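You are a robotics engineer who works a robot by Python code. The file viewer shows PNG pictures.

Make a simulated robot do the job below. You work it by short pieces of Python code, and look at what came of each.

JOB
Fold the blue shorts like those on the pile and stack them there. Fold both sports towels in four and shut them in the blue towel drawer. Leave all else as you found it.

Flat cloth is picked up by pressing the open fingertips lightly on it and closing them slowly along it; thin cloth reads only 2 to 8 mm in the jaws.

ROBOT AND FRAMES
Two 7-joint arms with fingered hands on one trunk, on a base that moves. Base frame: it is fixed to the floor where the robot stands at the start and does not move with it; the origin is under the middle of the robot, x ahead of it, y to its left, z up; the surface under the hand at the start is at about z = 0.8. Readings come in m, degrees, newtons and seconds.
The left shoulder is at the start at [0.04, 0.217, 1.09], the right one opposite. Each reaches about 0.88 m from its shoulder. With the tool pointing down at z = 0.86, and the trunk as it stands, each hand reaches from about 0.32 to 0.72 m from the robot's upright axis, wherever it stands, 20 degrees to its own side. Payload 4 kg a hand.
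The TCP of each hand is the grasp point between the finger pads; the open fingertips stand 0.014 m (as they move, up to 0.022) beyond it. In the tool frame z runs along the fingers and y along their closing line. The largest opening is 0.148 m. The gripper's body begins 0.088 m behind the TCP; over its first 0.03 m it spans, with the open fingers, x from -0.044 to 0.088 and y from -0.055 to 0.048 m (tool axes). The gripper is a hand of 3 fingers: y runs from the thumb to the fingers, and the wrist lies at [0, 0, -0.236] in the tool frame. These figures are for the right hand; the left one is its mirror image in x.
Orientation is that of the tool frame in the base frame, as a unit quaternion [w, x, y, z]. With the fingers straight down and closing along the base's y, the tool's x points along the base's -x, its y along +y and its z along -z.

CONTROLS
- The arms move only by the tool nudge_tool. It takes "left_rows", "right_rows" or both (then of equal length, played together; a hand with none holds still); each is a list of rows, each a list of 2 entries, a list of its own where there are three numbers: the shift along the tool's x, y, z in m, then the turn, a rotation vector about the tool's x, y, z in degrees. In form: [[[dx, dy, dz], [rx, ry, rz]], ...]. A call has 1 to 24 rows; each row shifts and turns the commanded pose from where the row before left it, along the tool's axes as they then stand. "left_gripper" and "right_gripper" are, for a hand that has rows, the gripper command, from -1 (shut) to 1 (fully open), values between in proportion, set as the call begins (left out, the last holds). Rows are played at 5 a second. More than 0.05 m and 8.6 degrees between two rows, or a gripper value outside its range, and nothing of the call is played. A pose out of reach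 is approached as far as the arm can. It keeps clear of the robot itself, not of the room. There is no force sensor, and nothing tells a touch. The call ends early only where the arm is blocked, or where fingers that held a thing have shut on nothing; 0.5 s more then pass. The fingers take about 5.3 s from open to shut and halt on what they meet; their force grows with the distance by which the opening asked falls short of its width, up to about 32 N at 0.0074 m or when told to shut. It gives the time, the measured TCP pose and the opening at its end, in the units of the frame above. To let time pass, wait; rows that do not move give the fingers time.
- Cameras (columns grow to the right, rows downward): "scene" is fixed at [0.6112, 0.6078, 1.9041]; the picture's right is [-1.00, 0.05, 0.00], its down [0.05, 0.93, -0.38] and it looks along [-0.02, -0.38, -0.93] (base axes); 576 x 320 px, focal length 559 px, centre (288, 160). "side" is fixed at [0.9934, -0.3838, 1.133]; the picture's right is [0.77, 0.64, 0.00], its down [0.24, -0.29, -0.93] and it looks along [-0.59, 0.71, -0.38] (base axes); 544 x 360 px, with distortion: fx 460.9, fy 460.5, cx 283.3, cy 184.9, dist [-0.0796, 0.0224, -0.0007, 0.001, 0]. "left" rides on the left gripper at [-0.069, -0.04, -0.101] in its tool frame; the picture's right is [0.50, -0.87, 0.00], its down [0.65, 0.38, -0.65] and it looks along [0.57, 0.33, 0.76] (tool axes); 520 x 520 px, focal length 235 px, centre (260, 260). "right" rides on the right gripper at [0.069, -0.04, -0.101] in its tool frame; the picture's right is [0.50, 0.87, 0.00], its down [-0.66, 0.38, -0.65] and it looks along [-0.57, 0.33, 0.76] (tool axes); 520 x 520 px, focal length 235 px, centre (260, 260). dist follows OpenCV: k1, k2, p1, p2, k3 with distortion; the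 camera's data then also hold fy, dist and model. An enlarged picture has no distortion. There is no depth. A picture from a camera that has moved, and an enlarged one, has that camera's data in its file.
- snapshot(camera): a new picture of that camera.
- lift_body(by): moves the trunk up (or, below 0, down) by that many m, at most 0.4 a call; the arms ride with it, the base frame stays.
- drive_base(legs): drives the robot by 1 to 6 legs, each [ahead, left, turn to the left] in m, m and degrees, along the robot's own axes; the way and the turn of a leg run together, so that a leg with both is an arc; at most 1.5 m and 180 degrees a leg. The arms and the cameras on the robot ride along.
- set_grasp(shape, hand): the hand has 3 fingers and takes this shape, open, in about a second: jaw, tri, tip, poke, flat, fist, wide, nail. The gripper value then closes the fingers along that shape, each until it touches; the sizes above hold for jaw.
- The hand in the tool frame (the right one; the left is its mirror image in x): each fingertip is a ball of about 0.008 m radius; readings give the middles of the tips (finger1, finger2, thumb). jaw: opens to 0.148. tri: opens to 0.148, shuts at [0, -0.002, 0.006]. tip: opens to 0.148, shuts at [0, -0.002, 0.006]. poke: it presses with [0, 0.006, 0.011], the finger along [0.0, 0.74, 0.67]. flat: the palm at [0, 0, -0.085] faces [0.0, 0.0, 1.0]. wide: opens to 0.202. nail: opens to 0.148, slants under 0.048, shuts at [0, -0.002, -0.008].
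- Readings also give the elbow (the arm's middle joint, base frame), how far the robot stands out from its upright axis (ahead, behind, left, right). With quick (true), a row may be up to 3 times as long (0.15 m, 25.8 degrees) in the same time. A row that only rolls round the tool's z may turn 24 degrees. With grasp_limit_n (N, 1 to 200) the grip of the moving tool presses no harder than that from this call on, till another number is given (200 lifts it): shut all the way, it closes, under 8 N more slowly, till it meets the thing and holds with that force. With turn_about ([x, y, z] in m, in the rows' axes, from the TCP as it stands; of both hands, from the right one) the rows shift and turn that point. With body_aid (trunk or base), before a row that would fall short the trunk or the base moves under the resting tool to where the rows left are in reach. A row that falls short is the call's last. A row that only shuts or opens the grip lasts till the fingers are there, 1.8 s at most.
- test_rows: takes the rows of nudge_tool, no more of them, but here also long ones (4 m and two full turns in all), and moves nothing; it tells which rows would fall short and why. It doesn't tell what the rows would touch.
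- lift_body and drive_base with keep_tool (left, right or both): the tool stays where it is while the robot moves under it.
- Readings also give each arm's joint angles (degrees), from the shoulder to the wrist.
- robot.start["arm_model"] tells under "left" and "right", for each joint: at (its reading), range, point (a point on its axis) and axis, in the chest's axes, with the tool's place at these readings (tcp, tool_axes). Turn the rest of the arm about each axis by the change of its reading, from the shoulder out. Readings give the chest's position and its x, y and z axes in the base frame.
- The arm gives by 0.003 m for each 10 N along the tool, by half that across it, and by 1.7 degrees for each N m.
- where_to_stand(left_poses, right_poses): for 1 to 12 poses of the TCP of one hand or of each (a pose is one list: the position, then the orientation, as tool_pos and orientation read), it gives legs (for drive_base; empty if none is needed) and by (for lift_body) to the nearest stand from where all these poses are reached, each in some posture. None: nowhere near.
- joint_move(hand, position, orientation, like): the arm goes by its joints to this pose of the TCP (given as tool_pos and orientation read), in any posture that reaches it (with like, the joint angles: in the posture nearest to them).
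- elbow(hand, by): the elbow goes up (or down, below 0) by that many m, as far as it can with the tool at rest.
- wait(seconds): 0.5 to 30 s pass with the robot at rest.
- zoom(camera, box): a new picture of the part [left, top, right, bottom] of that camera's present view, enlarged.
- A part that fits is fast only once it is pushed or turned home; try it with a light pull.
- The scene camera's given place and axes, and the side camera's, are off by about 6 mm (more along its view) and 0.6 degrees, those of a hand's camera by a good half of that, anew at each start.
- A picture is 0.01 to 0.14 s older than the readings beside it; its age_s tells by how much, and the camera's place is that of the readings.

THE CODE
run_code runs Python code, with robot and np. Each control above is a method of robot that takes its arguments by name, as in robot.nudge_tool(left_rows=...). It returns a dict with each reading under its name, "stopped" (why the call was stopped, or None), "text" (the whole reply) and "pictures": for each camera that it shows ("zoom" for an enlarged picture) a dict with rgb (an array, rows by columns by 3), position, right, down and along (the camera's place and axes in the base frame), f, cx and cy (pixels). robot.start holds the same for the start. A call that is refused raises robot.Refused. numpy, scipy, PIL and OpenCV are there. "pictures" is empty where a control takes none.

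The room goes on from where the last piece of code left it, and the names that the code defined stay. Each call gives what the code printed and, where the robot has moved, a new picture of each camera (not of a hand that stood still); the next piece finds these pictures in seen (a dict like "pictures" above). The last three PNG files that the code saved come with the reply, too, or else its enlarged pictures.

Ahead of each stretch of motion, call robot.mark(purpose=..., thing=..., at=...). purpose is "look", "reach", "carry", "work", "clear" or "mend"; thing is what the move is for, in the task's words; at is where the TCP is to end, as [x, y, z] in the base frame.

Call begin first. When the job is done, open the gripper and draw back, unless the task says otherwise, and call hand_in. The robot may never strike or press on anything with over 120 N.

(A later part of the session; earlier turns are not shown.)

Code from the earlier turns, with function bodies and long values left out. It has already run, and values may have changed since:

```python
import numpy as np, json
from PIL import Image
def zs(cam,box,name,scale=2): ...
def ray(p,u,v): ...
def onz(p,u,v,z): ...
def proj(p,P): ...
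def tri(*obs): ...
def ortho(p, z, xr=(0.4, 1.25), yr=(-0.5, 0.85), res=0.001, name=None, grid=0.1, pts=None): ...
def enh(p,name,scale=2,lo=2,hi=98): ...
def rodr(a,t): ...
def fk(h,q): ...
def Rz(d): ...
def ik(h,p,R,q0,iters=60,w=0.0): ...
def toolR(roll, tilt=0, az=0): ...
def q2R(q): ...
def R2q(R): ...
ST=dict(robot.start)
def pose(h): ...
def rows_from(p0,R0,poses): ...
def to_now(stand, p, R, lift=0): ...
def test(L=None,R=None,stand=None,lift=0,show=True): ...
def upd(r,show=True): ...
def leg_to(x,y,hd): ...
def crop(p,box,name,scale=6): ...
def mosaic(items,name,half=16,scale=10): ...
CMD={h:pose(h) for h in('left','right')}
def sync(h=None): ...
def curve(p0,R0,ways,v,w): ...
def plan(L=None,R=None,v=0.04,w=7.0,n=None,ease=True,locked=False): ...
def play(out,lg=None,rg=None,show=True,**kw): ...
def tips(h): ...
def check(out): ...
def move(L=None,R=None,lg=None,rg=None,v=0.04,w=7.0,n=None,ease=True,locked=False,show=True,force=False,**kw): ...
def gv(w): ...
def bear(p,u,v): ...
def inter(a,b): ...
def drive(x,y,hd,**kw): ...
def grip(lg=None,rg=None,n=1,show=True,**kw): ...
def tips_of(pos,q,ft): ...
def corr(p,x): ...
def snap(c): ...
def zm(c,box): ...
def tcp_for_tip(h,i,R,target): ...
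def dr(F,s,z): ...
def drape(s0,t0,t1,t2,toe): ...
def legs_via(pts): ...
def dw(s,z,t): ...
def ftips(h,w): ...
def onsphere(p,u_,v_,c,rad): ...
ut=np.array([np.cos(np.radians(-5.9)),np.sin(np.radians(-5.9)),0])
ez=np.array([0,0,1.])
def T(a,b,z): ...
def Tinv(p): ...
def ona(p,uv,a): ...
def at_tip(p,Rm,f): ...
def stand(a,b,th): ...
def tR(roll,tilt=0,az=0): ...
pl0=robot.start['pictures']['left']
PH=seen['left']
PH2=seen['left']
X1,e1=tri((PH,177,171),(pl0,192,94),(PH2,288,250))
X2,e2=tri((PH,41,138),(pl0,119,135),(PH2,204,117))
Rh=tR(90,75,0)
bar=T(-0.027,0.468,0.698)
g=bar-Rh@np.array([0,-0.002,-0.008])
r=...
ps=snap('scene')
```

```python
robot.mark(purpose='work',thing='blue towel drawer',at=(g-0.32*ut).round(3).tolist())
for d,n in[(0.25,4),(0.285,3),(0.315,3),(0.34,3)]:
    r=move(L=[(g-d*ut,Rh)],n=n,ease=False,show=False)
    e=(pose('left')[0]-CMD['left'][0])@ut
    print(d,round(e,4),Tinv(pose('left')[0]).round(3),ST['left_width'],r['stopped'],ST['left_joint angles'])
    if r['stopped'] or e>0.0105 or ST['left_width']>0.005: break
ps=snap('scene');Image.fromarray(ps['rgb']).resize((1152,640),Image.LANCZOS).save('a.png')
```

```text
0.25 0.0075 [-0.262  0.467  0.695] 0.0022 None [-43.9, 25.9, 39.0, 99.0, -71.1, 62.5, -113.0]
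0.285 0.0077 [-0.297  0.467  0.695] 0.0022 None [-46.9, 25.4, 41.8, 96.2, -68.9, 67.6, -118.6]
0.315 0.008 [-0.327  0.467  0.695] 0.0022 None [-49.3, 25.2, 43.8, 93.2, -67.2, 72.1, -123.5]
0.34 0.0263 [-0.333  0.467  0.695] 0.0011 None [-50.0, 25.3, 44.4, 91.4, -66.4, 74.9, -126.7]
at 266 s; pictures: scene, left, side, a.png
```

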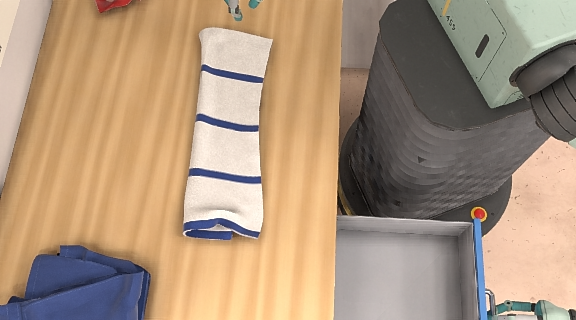

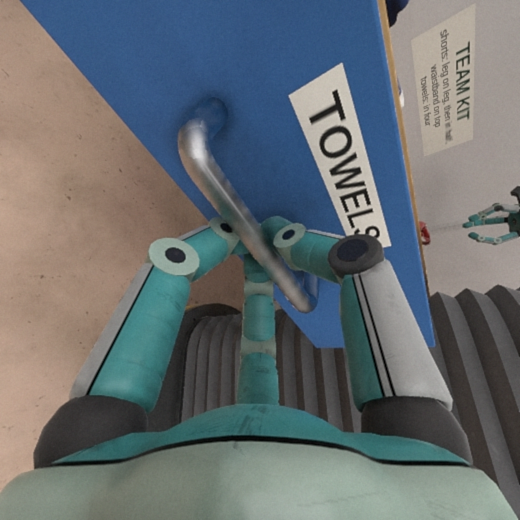

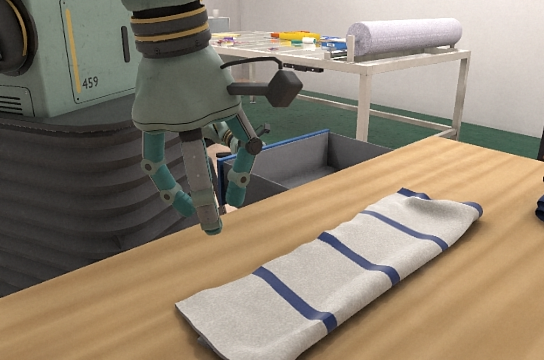

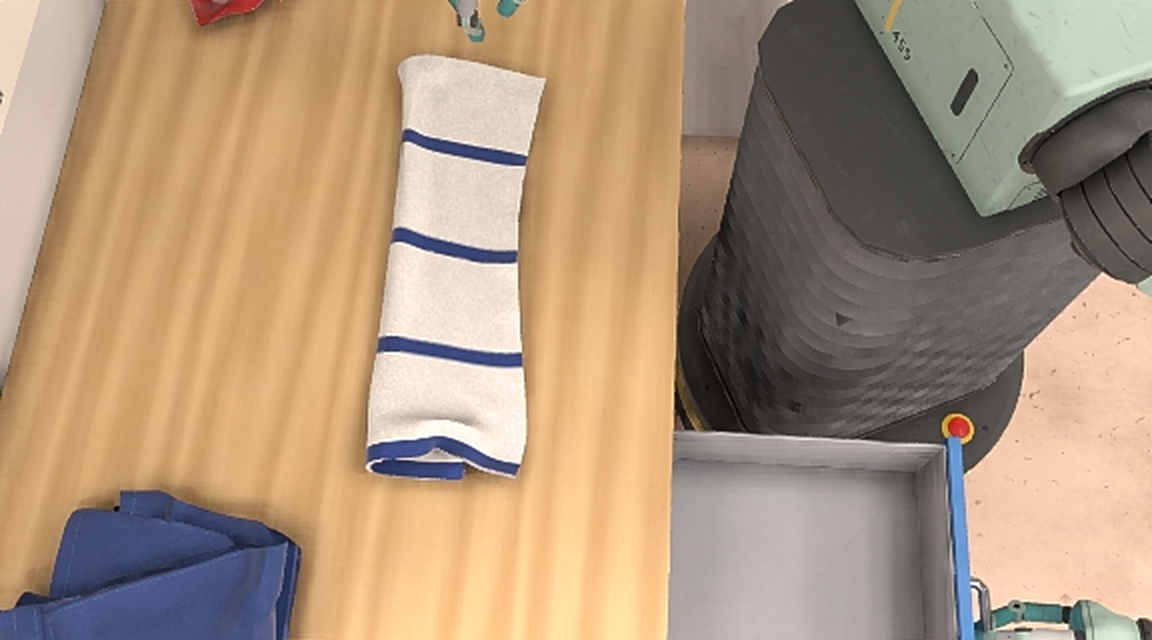

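```python
robot.mark(purpose='clear',thing='blue towel drawer',at=T(-0.37,0.467,0.705).round(3).tolist())
g2=g-0.308*ut-0.001*ez
r=move(L=[(g2,Rh)],n=2,ease=False,show=False)
r=move(L=[(g2-0.001*ez,Rh)],n=5,ease=False,lg=gv(0.05))
p=zm('scene',[130,0,310,260])
ortho(p,0.808,xr=(0.55,0.95),yr=(-0.25,0.5),res=0.0007,name='a.png',grid=0.05)
L=[(g2-0.035*Rh[:,2],Rh),(T(-0.385,0.46,0.78),tR(95,55,0)),(T(-0.27,0.42,0.89),tR(110,30,0)),(T(-0.02,0.26,0.92),tR(130,18,0))]
out=plan(L);print(len(out['left']),check(out))
```

```text
stopped None t 269.5 base [0.161, -0.0161, 18.8] chest z 1.0898
  left [0.1966, 0.4992, 0.6925] z [ 0.96 -0.1  -0.26] w 0.0486 q [-49.0, 25.2, 43.6, 92.9, -67.2, 71.8, -123.6] elb [-0.147, 0.293, 0.863]
  right [0.6782, -0.1265, 0.9495] z [ 0.01  0.17 -0.99] w 0.0356 q [105.0, 57.6, -92.8, 110.3, -110.0, 105.1, -41.6] elb [0.558, -0.419, 1.147]
  err left [ 0.5 -0.   0.5] deg 0.2 tips [[0.2014, 0.5269, 0.6751], [0.1952, 0.4713, 0.6756], [0.2108, 0.4971, 0.7231]]
left hand would fall short: row 9, 10, 11, 12, 13, 14, 15, 16, 17 (row 9: joint 4 at its end (1 is at the shoulder); short by 0.032 m and 5.0 degrees; another posture of the arm reaches the last pose; with body_aid the robot looks for a place from which the rows are in reach)
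left fingertips at the last pose, as now bent (base frame): [[0.456, 0.274, 0.906], [0.485, 0.227, 0.916], [0.509, 0.279, 0.923]]
17 False
at 270 s; pictures: scene, right, left, side, a.png
```

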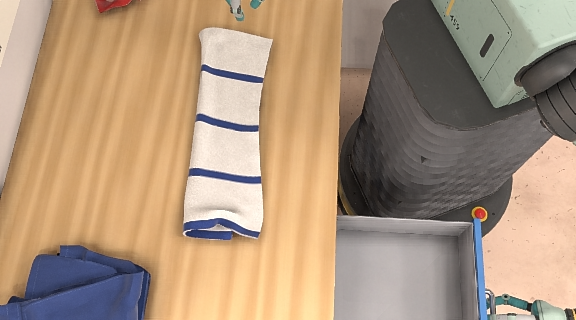

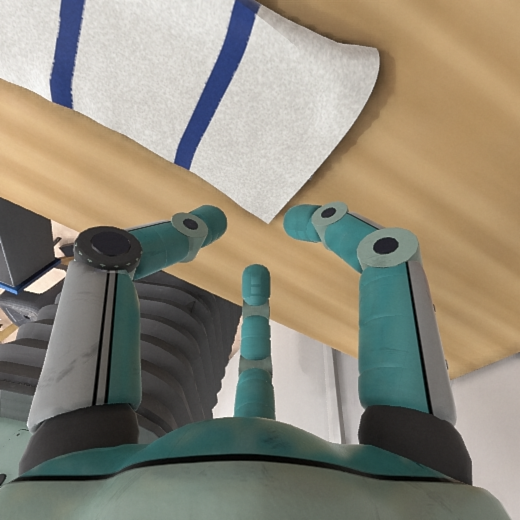

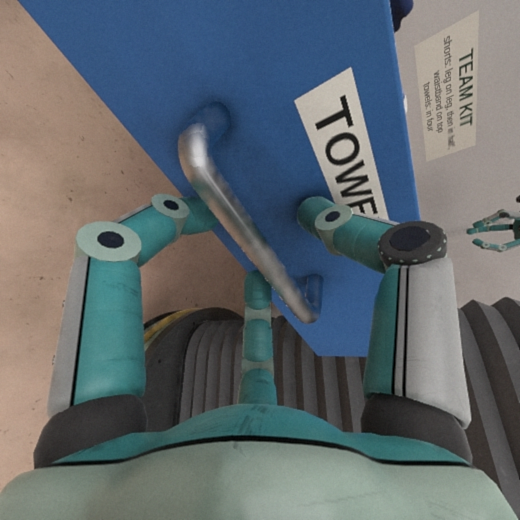

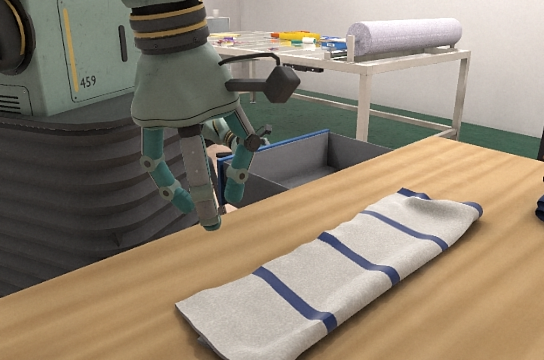

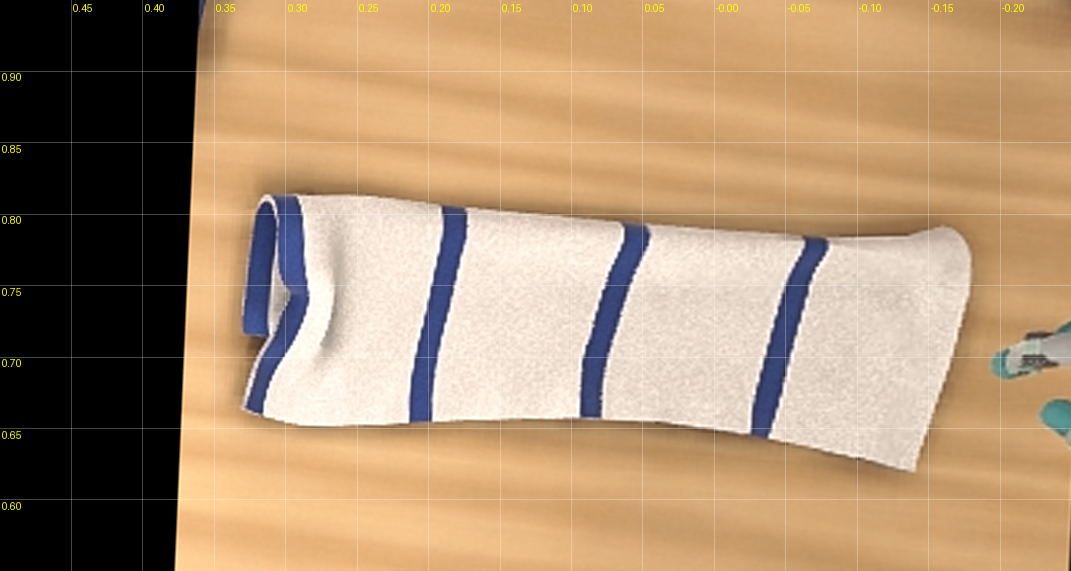

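```python
def chk(L=None,R=None,**k):
    out=plan(L,R,**k);N=len(next(iter(out.values())))
    kw={}
    for h,ps_ in out.items():
        idx=np.unique(np.round(np.linspace(0,N-1,min(N,24))).astype(int))
        kw[h+'_rows']=rows_from(*CMD[h],[ps_[i] for i in idx])
    r=robot.test_rows(**kw);print(N,' | '.join(l[:330] for l in r['text'].split('\n') if 'fingertips at the last' not in l));return r
for bb,tl in[(0.53,45),(0.57,35),(0.60,30)]:
    L=[(g2-0.035*Rh[:,2],Rh),(T(-0.375,(0.467+bb)/2,0.775),tR(95,58,-5)),(T(-0.28,bb,0.84),tR(105,tl,-25)),(T(-0.12,bb-0.08,0.88),tR(120,25,-30)),(T(0.05,0.27,0.91),tR(135,18,-20))]
    chk(L)
```

```text
20 every row is in reach
21 every row is in reach
22 every row is in reach
at 270 s; pictures: scene, side
```

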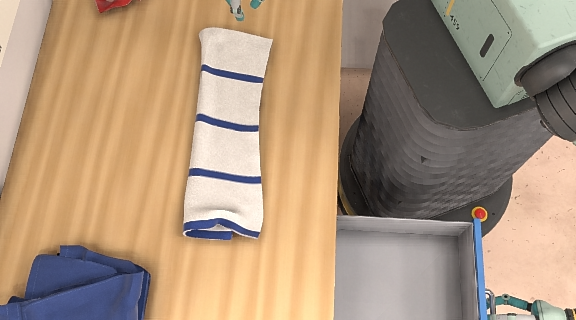

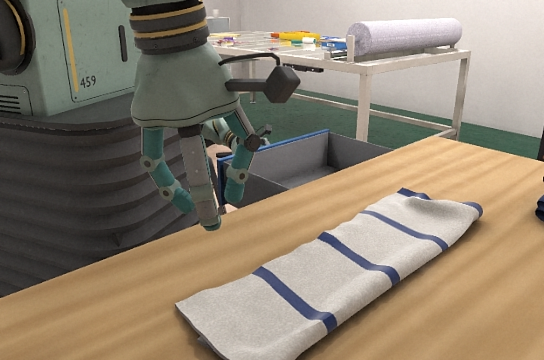

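```python
def uaz(d): return np.array([np.cos(np.radians(d)),np.sin(np.radians(d)),0])
Mf=np.array([0.769,0.067,0]);RF=toolR(202)
gf=Mf+0.019*uaz(-8)
L=[(g2-0.035*Rh[:,2],Rh),(T(-0.375,0.50,0.775),tR(95,58,-5)),(T(-0.28,0.53,0.84),tR(105,45,-25)),(T(-0.14,0.46,0.885),tR(120,25,-30))]
R=[(gf+0.875*ez,RF)]
chk(L,R)
robot.mark(purpose='reach',thing='white sports towel',at=(gf+0.816*ez).round(3).tolist())
r=move(L,R,lg=gv(0.06),rg=gv(0.06))
PD1=seen['left']
```

```text
13 every row is in reach
stopped None t 273.3 base [0.1611, -0.0161, 18.8] chest z 1.0902
  left [0.3827, 0.4717, 0.8855] z [ 0.35 -0.25 -0.91] w 0.059 q [-34.4, 85.5, 39.9, 122.6, -105.6, 87.5, 8.7] elb [0.021, 0.551, 1.07]
  right [0.7883, 0.064, 0.875] z [-0. -0. -1.] w 0.0594 q [97.8, 16.1, -102.8, 59.7, -110.0, 102.0, -83.0] elb [0.624, -0.166, 1.133]
  err left [ 0.7 -0.3  0.5] deg 0.3 tips [[0.3567, 0.4907, 0.8643], [0.3793, 0.4333, 0.8878], [0.4179, 0.487, 0.888]]
  err right [ 0.5 -0.4  0. ] deg 0.2 tips [[0.8262, 0.0589, 0.869], [0.764, 0.0337, 0.8692], [0.7744, 0.0988, 0.8689]]
at 273 s; pictures: scene, right, left, side
```

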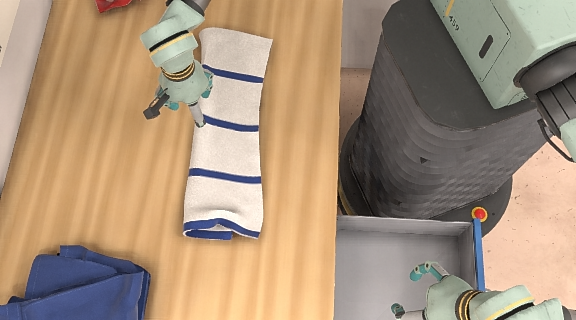

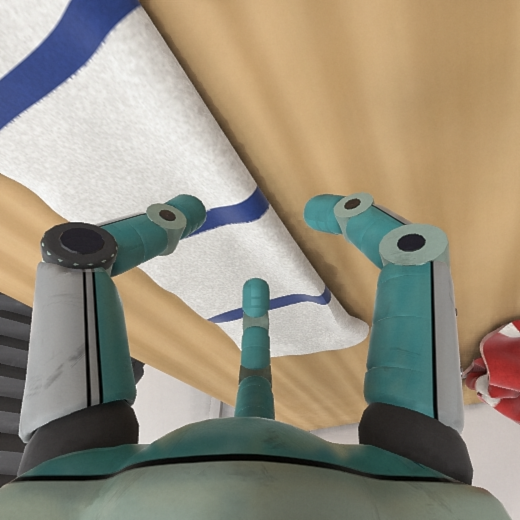

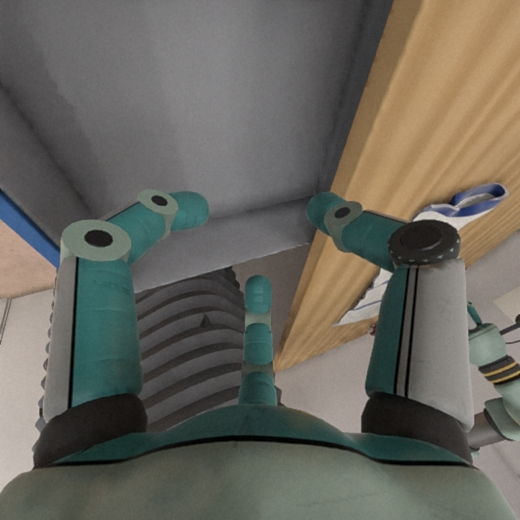

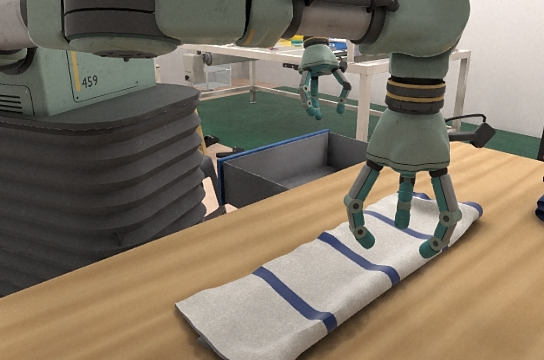

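```python
PZ=zm('left',[200,0,460,260]);im=np.clip((PZ['rgb']/255.)**0.6*255*1.1,0,255).astype(np.uint8);Image.fromarray(im).resize((1040,1040),Image.LANCZOS).save('a.png')
PS=zm('scene',[320,195,500,320]);Image.fromarray(PS['rgb']).resize((1152,640),Image.LANCZOS).save('b.png')
PDs=zm('side',[200,110,400,230]);im=np.clip((PDs['rgb']/255.)**0.7*255*1.1,0,255).astype(np.uint8);Image.fromarray(im).resize((PDs['rgb'].shape[1]*2,PDs['rgb'].shape[0]*2),Image.LANCZOS).save('c.png')
print(Tinv(np.array(PD1['position'])))
```

```text
[-0.41396397  0.53769587  0.7574    ]
at 273 s; pictures: a.png, b.png, c.png
```

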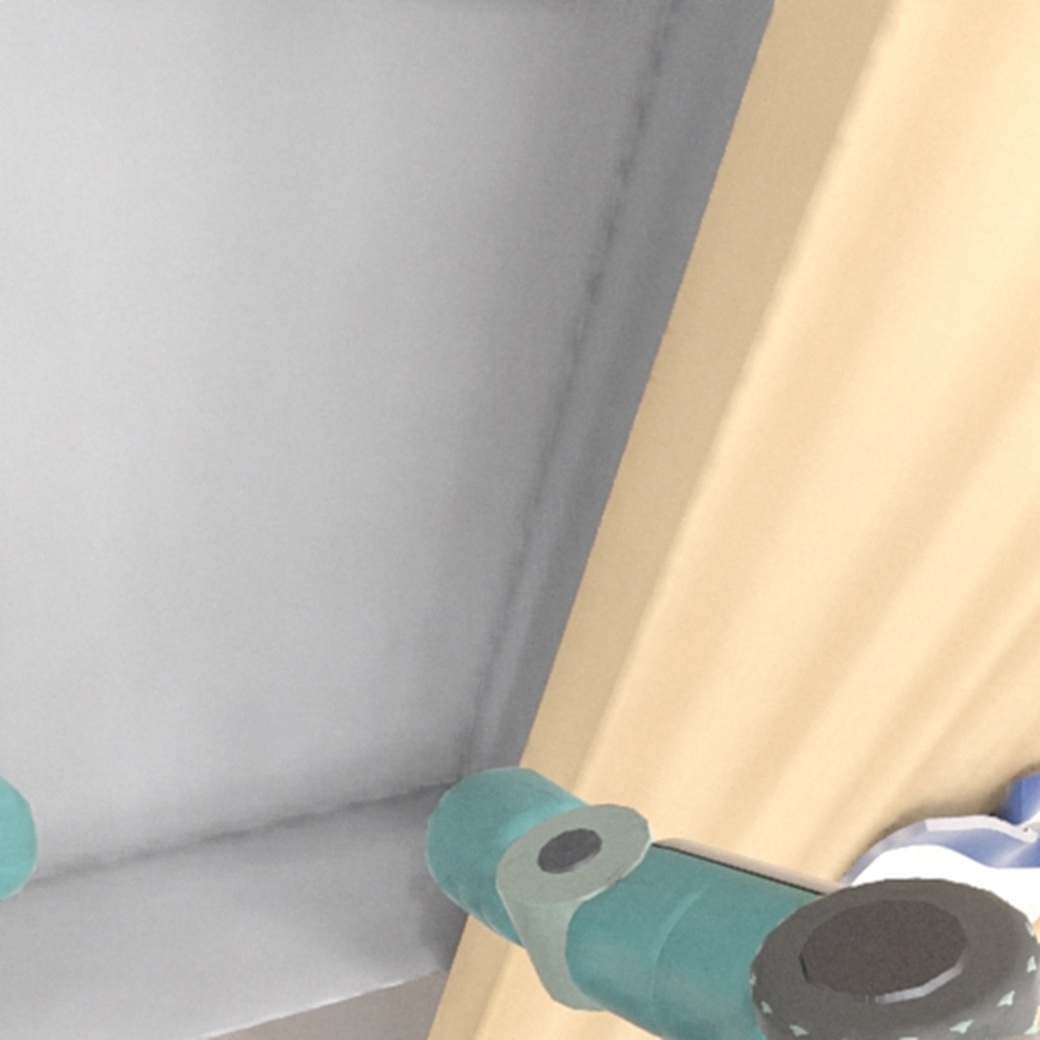

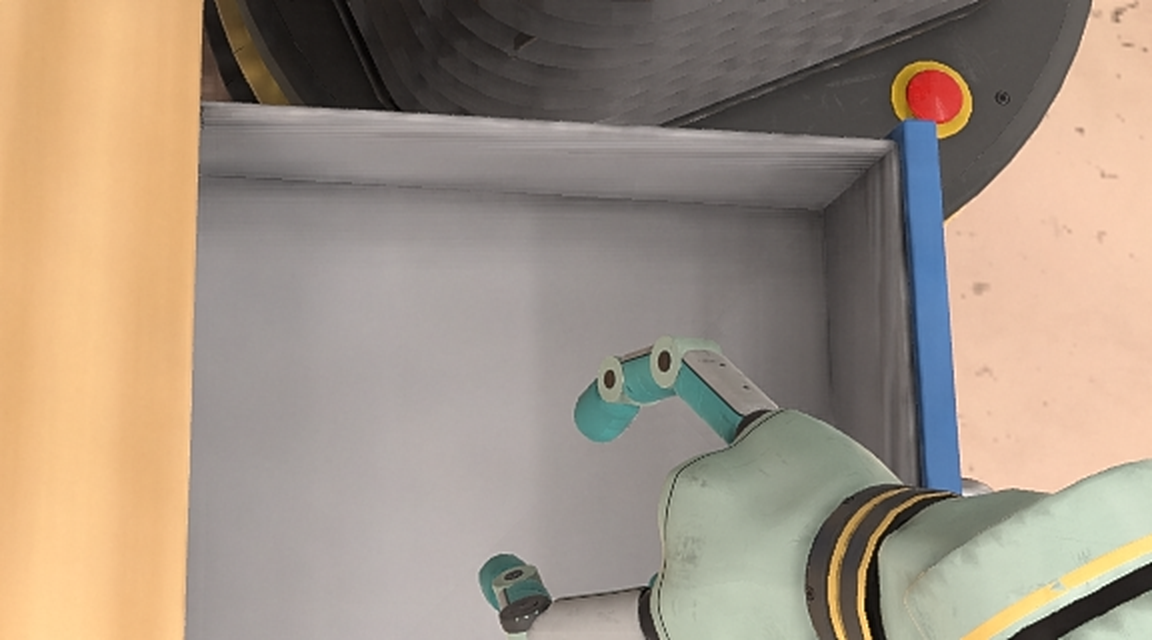

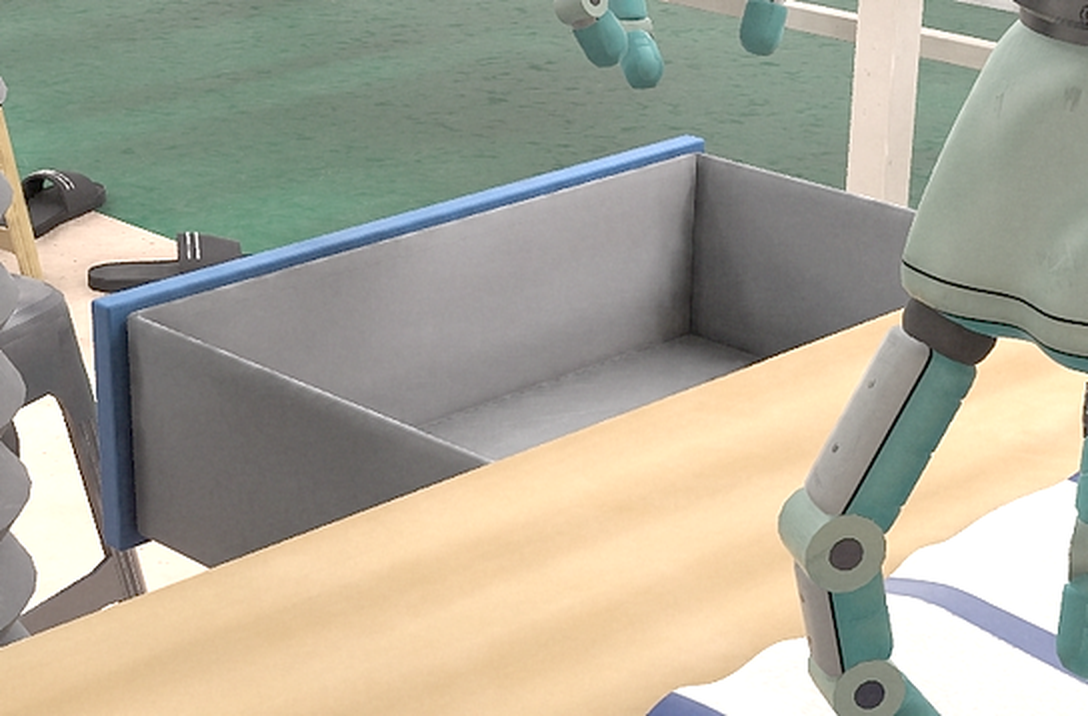

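```python
X,e=tri((PS,893/2,142/2),(PDs,140/2,314/2));print('near top front',Tinv(X).round(3),np.round(e,4))
zt=X[2]
print('far top front',Tinv(onz(PDs,697/2,154/2,zt)).round(3),'far top',Tinv(onz(PDs,912/2,209/2,zt)).round(3))
af=Tinv(X)[0]
print('far floor',ona(PDs,(692/2,333/2),af).round(3),'near floor',ona(PS,(824/2,209/2),af).round(3))
for z in(0.655,0.66,0.665):
    print(z,'back',[Tinv(onz(PZ,u/2,v/2,z)).round(3).tolist() for u,v in[(668,10),(560,420),(468,770)]],'side',[Tinv(onz(PZ,u/2,v/2,z)).round(3).tolist() for u,v in[(40,885),(400,793)]])
print('table underside',ona(PZ,(650/2,380/2),0).round(3),'top',ona(PZ,(740/2,400/2),0).round(3))
```

```text
near top front [-0.282  0.279  0.767] [0.0025 0.0025]
far top front [-0.279  0.647  0.767] far top [-0.142  0.65   0.767]
far floor [-0.282  0.652  0.665] near floor [-0.282  0.28   0.671]
0.655 back [[0.074, 0.528, 0.655], [0.076, 0.43, 0.655], [0.078, 0.28, 0.655]] side [[-0.133, 0.272, 0.655], [0.042, 0.276, 0.655]]
0.66 back [[0.07, 0.529, 0.66], [0.072, 0.432, 0.66], [0.074, 0.285, 0.66]] side [[-0.134, 0.277, 0.66], [0.038, 0.281, 0.66]]
0.665 back [[0.066, 0.529, 0.665], [0.067, 0.434, 0.665], [0.07, 0.289, 0.665]] side [[-0.135, 0.281, 0.665], [0.035, 0.285, 0.665]]
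table underside [0.    0.486 0.774] top [0.    0.491 0.8  ]
at 273 s; pictures: none, as the robot has not moved
```

```python
PR=seen['right']
print([onz(PR,u,v,0.812).round(3).tolist() for u,v in[(262,190),(268,208),(205,208),(205,226)]])
Mn=np.array([0.690,0.088,0]);RN=toolR(140)
gn=Mn+0.019*uaz(170)
L=[(T(0.0,0.32,0.90),tR(135,18,-20)),(gn+0.08*uaz(140)+0.885*ez,toolR(140,12,-20))]
R=[(gf+0.835*ez,RF),(gf+0.8135*ez,RF)]
chk(L,R)
r=move(L,R,v=0.04)
r=move(R=[(gf-0.013*uaz(-8)+0.8135*ez,RF)],n=12,ease=False,rg=-1,grasp_limit_n=20)
print(ST['right_width'],ST['right_fingertips'])
pd=snap('side');Image.fromarray(pd['rgb']).resize((1088,720),Image.LANCZOS).save('b.png')
```

```text
[[0.793, 0.068, 0.812], [0.788, 0.053, 0.812], [0.749, 0.083, 0.812], [0.737, 0.072, 0.812]]
12 every row is in reach
stopped None t 278.4 base [0.1611, -0.0161, 18.8] chest z 1.0903
  left [0.6104, 0.1421, 0.8858] z [ 0.2  -0.07 -0.98] w 0.059 q [80.8, 18.0, -72.7, 106.6, -145.6, 121.5, 74.1] elb [0.432, 0.394, 1.043]
  right [0.7887, 0.0635, 0.8197] z [-0.  0. -1.] w 0.059 q [92.2, 15.8, -102.6, 58.9, -111.1, 96.8, -80.7] elb [0.626, -0.164, 1.098]
  err left [ 0.4 -0.6  0.8] deg 0.3 tips [[0.5748, 0.1481, 0.8725], [0.6241, 0.106, 0.8848], [0.6355, 0.1711, 0.8826]]
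  err right [ 0.9 -0.9  6.2] deg 0.3 tips [[0.8265, 0.0585, 0.8135], [0.7644, 0.0331, 0.8139], [0.7745, 0.0976, 0.8141]]
stopped None t 281.4 base [0.161, -0.0161, 18.8] chest z 1.0902
  left [0.6108, 0.1421, 0.8858] z [ 0.2  -0.07 -0.98] w 0.059 q [80.9, 18.0, -72.7, 106.7, -145.6, 121.5, 74.2] elb [0.432, 0.394, 1.044]
  right [0.7769, 0.0647, 0.817] z [ 0.  0. -1.] w 0.0234 q [92.3, 17.1, -102.5, 63.8, -112.0, 96.1, -76.7] elb [0.627, -0.172, 1.099]
  err right [ 2.  -1.5  3.5] deg 0.1 tips [[0.7682, 0.0688, 0.8181], [0.7653, 0.0498, 0.8151], [0.7707, 0.0791, 0.8155]]
0.0234 [[-0.0065, -0.0071, -0.0011], [-0.0163, 0.0094, 0.0019], [-0.0003, -0.0157, 0.0015]]
at 281 s; pictures: scene, right, left, side, b.png
```

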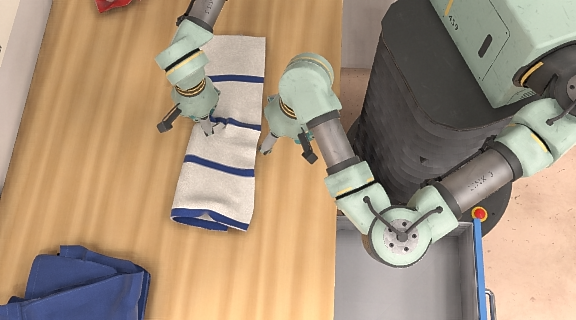

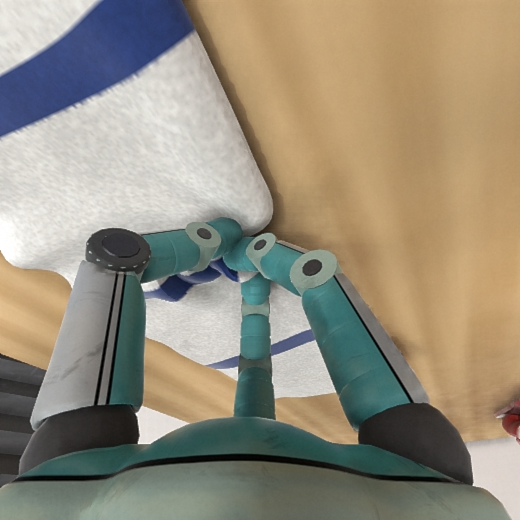

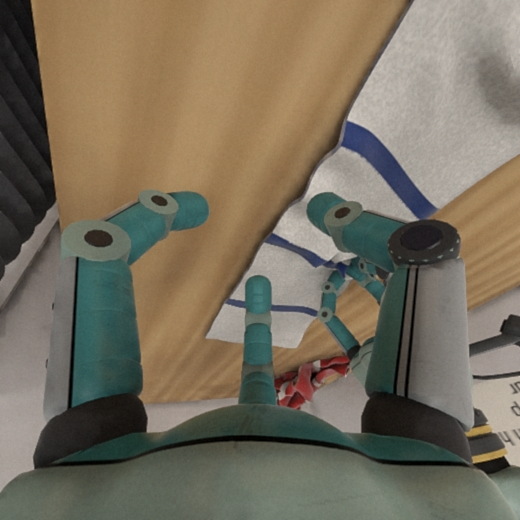

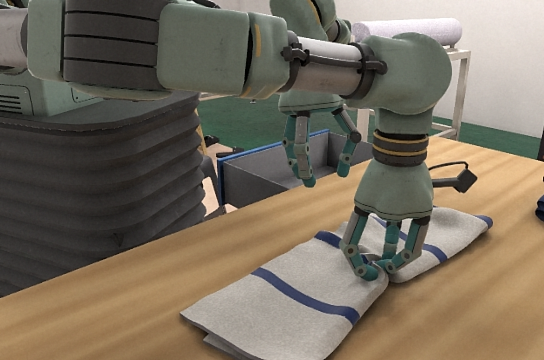

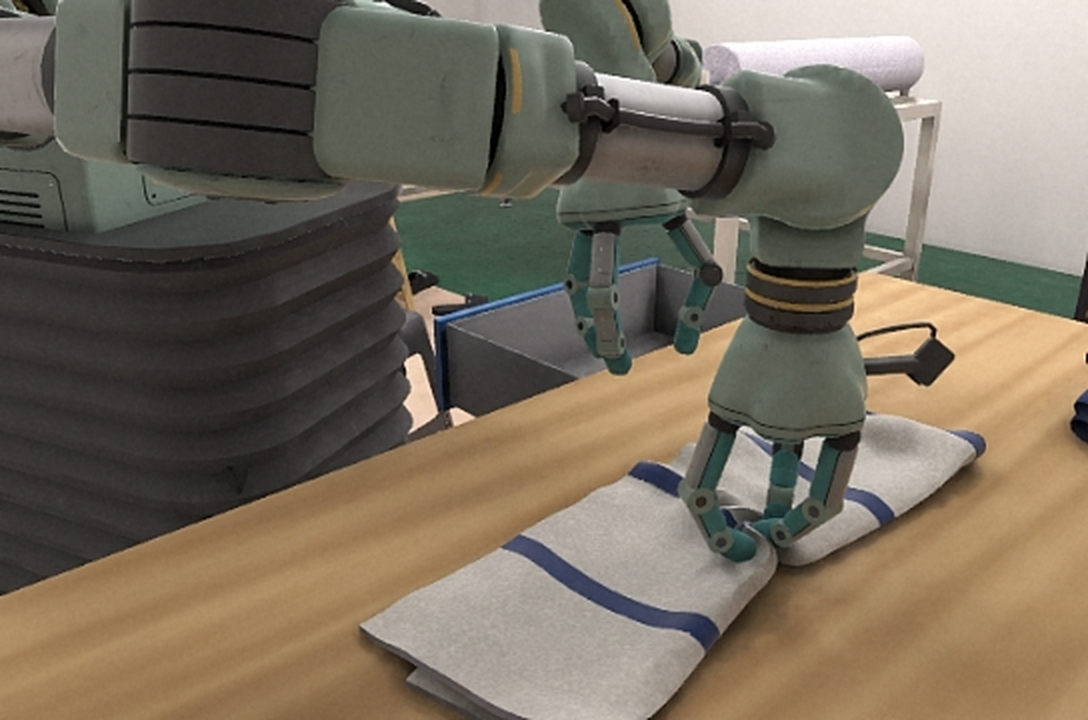

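```python
zs('side',[335,230,425,300],'a.png',2)
zs('scene',[180,90,270,160],'b.png',2)
zs('right',[140,170,340,370],'c.png',1.7)
```

```text
at 281 s; pictures: a.png, b.png, c.png
```

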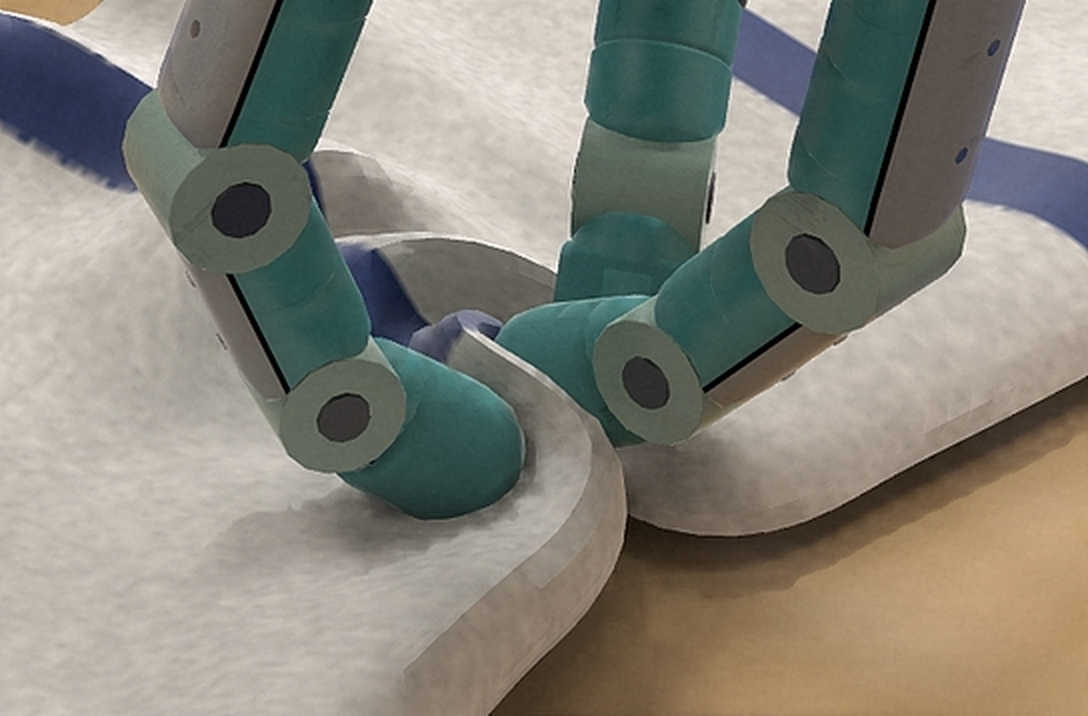

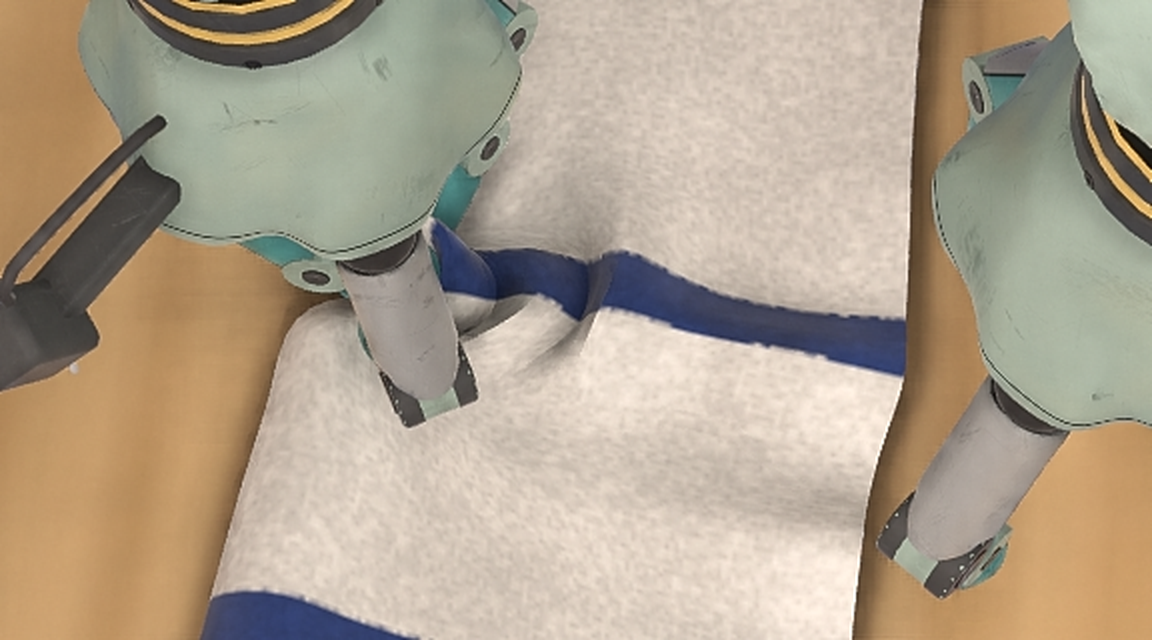

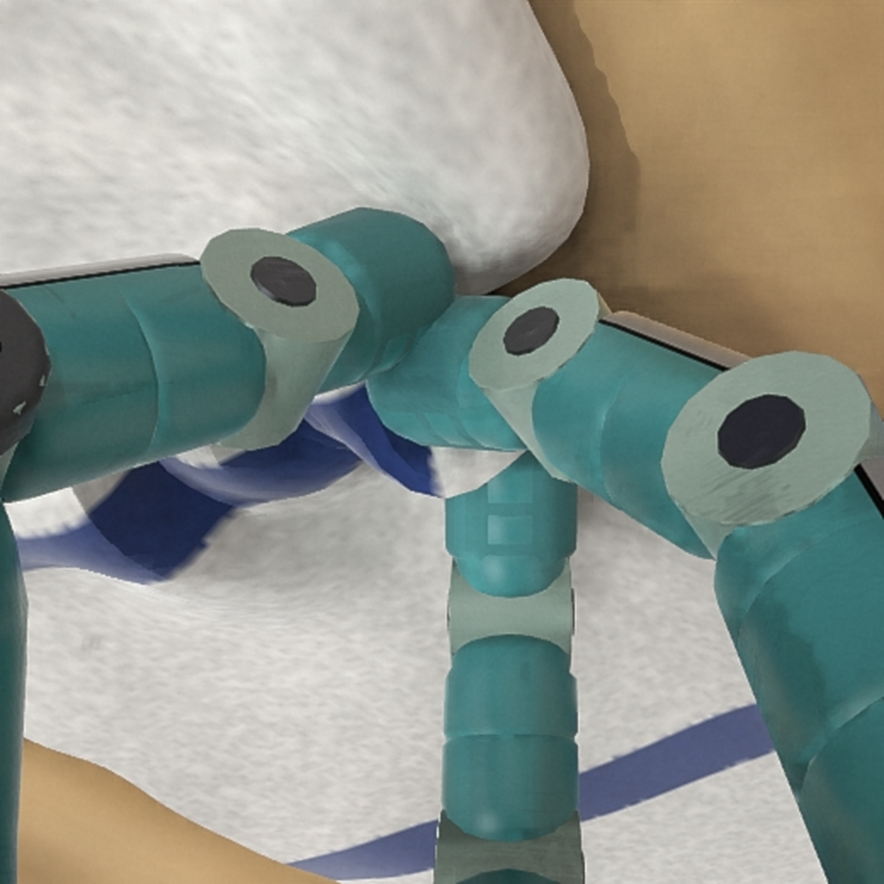

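```python
p=zm('scene',[130,0,310,260])
ortho(p,0.808,xr=(0.55,0.95),yr=(-0.25,0.5),res=0.0007,name='a.png',grid=0.05)
zs('left',[190,110,390,350],'b.png',1.7)
pr_,Rr_=CMD['right']
RF2=toolR(202,28,115);gf2=np.array([0.777,0.0647,0.832])
Mn=np.array([0.690,0.088,0]);RN=toolR(140,5,-10)
gn=Mn+0.019*uaz(170)
chk(L=[(gn+0.85*ez,RN),(gn+0.8165*ez,RN),(gn-0.013*uaz(170)+0.8165*ez,RN)],R=[(gf2,RF2)]);
```

```text
6 every row is in reach
at 281 s; pictures: scene, side, a.png, b.png
```

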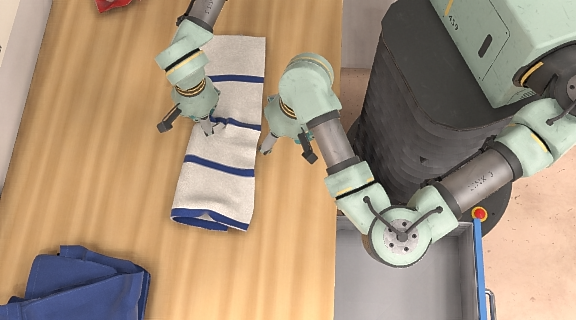

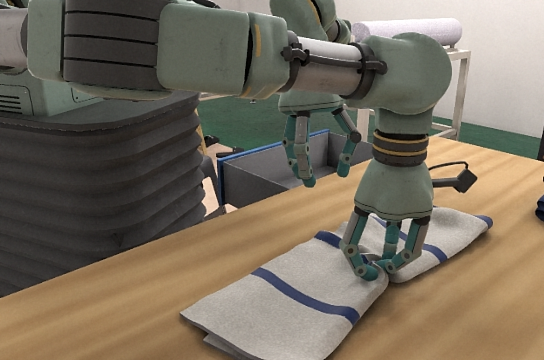

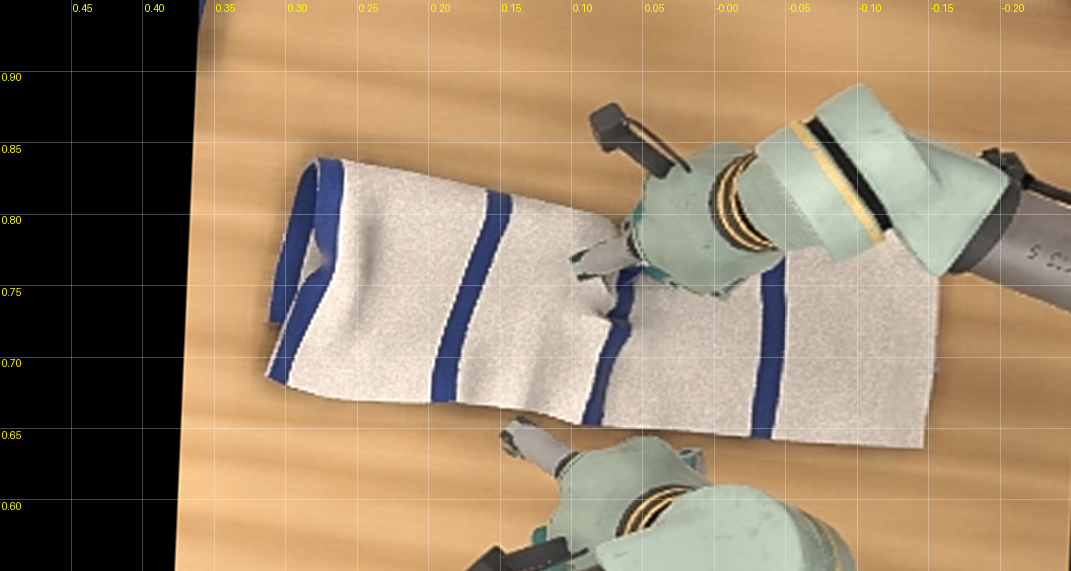

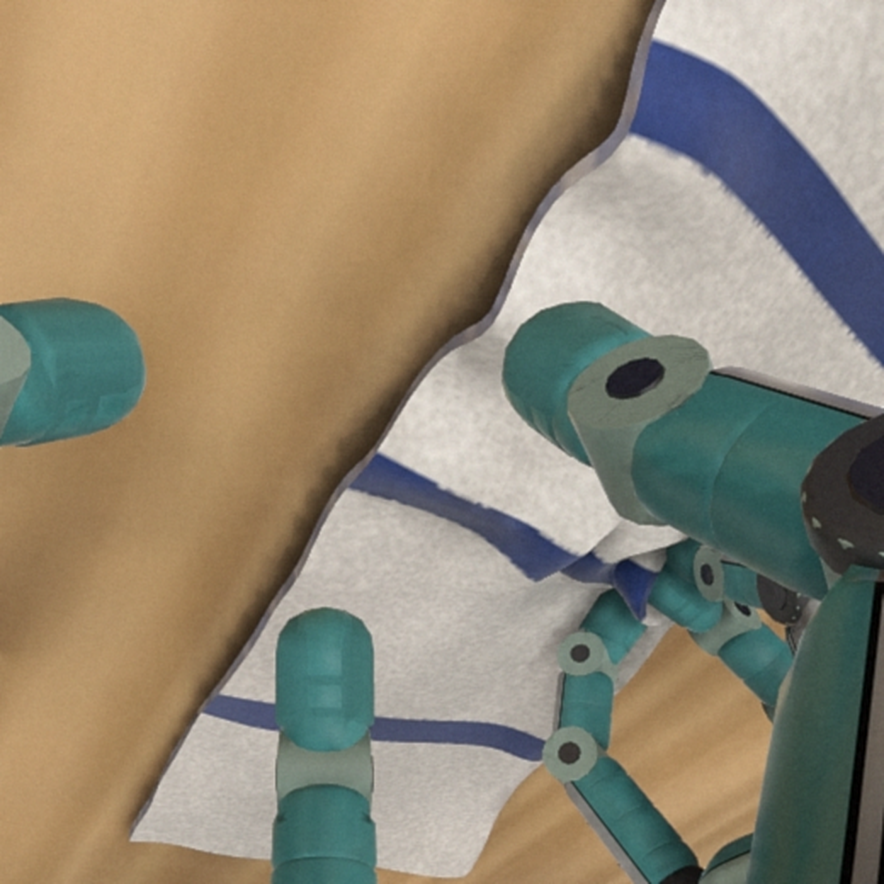

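```python
Mn=np.array([0.691,0.089,0]);gn=Mn+0.019*uaz(170)
robot.mark(purpose='reach',thing='white sports towel',at=(gn+0.817*ez).round(3).tolist())
r=move(L=[(gn+0.03*uaz(140)+0.868*ez,toolR(140,8,-15)),(gn+0.842*ez,RN),(gn+0.8155*ez,RN)],R=[(gf2,RF2)],v=0.02)
print(ST['right_width'],ST['right_fingertips'])
zs('left',[150,130,370,370],'b.png',1.7)
pd=snap('side');Image.fromarray(pd['rgb']).resize((1088,720),Image.LANCZOS).save('c.png')
```

```text
stopped None t 284.2 base [0.1611, -0.0161, 18.8] chest z 1.0898
  left [0.6738, 0.091, 0.8187] z [ 0.09 -0.02 -1.  ] w 0.0601 q [80.1, 3.6, -81.2, 80.0, -142.2, 112.8, 69.0] elb [0.47, 0.309, 1.032]
  right [0.7777, 0.0642, 0.8325] z [-0.2   0.42 -0.88] w 0.0 q [84.2, 27.6, -87.2, 61.6, -95.7, 89.4, -89.7] elb [0.626, -0.239, 1.058]
  err left [ 1.5 -1.3  3.2] deg 0.4 tips [[0.6369, 0.0976, 0.8097], [0.6876, 0.0549, 0.8156], [0.6985, 0.1202, 0.8143]]
  err right [ 0.7 -0.5  0.5] deg 0.2 tips [[0.7569, 0.0646, 0.8486], [0.7746, 0.0538, 0.8262], [0.7751, 0.0708, 0.8335]]
0.0 [[-0.0194, -0.0146, -0.01], [-0.0067, 0.0105, 0.0018], [0.0001, -0.0067, 0.0024]]
at 284 s; pictures: scene, right, left, side, b.png, c.png
```

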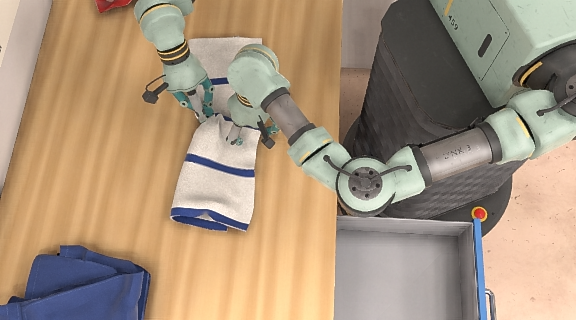

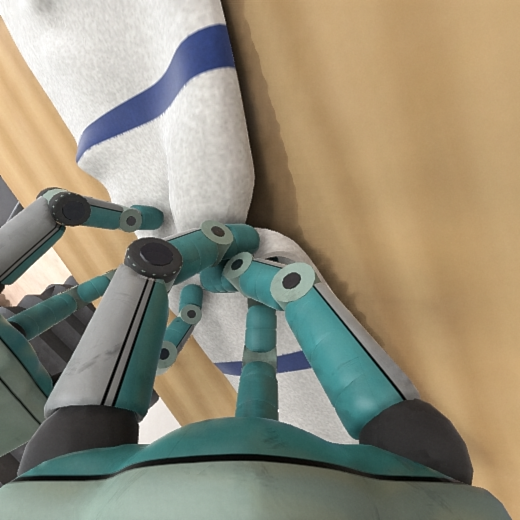

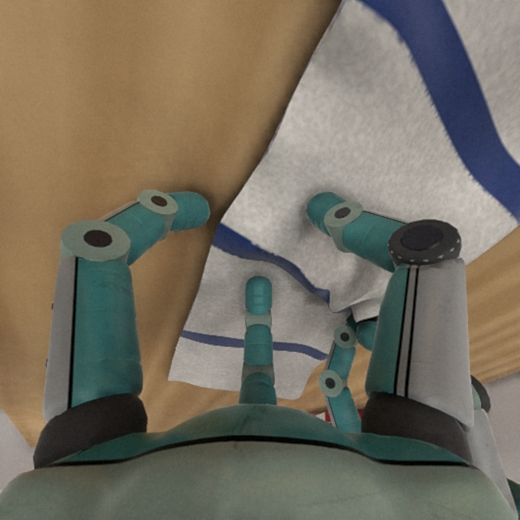

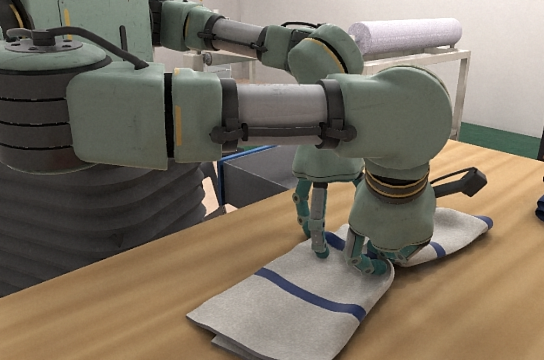

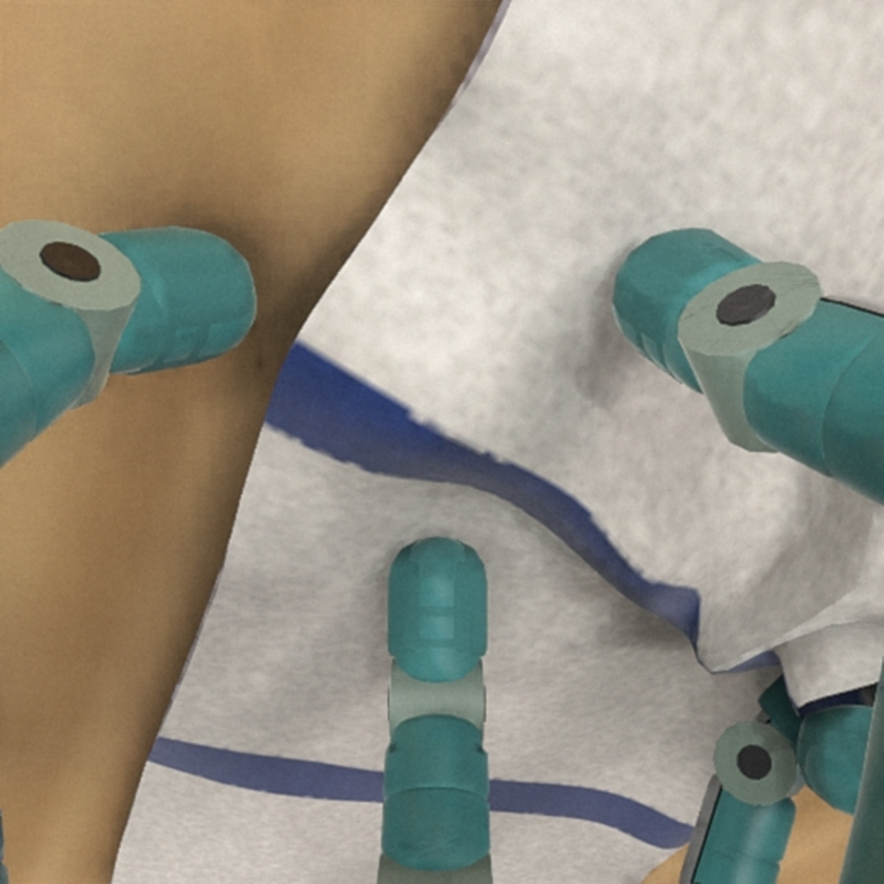

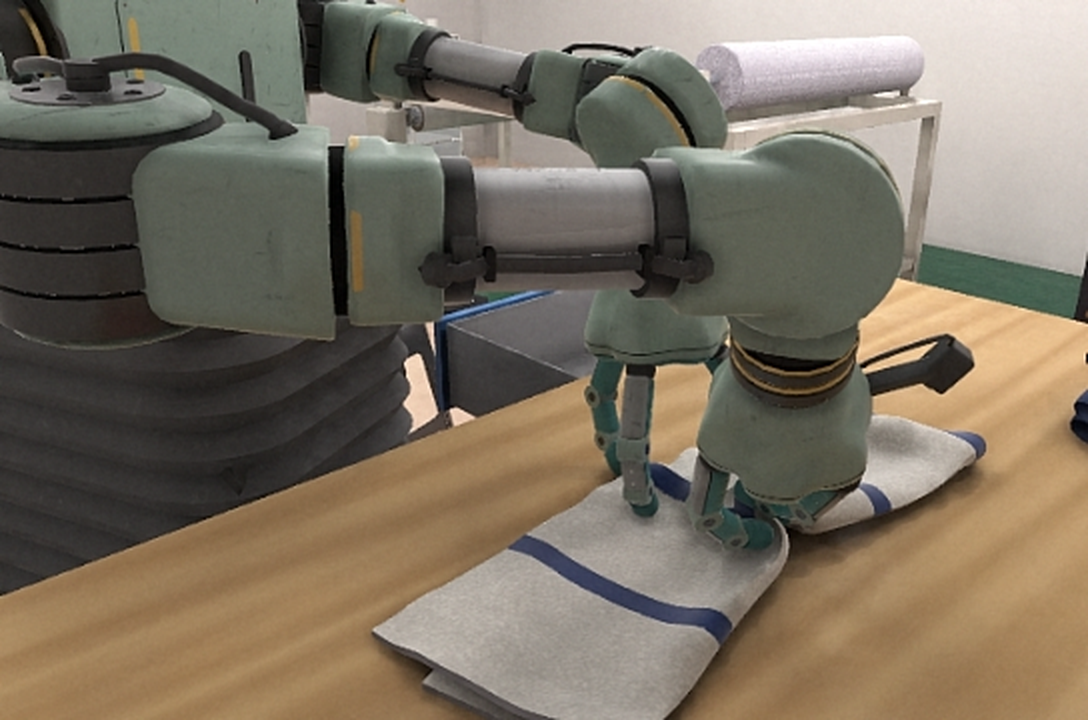

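```python
RN=toolR(140,2,-10)
r=move(L=[(gn+0.8163*ez,RN)],n=1,ease=False,show=False)
r=move(L=[(gn-0.012*uaz(170)+0.8163*ez,RN)],n=12,ease=False,lg=-0.97,grasp_limit_n=20)
print(ST['left_width'],ST['left_fingertips'],ST['right_fingertips'])
zs('left',[150,130,370,370],'b.png',1.7)
zs('side',[280,210,425,300],'c.png',2)
```

```text
stopped None t 288.0 base [0.1611, -0.0161, 18.7] chest z 1.0898
  left [0.6862, 0.0883, 0.8188] z [ 0.04 -0.01 -1.  ] w 0.0158 q [81.6, 0.3, -82.2, 71.7, -139.6, 113.4, 64.1] elb [0.477, 0.289, 1.041]
  right [0.7779, 0.0641, 0.8323] z [-0.2   0.43 -0.88] w 0.0 q [84.2, 27.6, -87.2, 61.7, -95.7, 89.4, -89.7] elb [0.626, -0.239, 1.058]
  err left [ 2.1 -1.9  2.5] deg 0.4 tips [[0.6825, 0.0883, 0.8138], [0.6923, 0.0705, 0.8159], [0.6947, 0.0992, 0.8155]]
0.0158 [[-0.003, 0.0025, 0.0048], [0.0161, 0.0097, 0.0033], [-0.0007, -0.0137, 0.0036]] [[-0.0204, -0.013, -0.0109], [-0.0071, 0.0096, 0.0033], [-0.0001, -0.0048, 0.0034]]
at 288 s; pictures: scene, left, side, b.png, c.png
```

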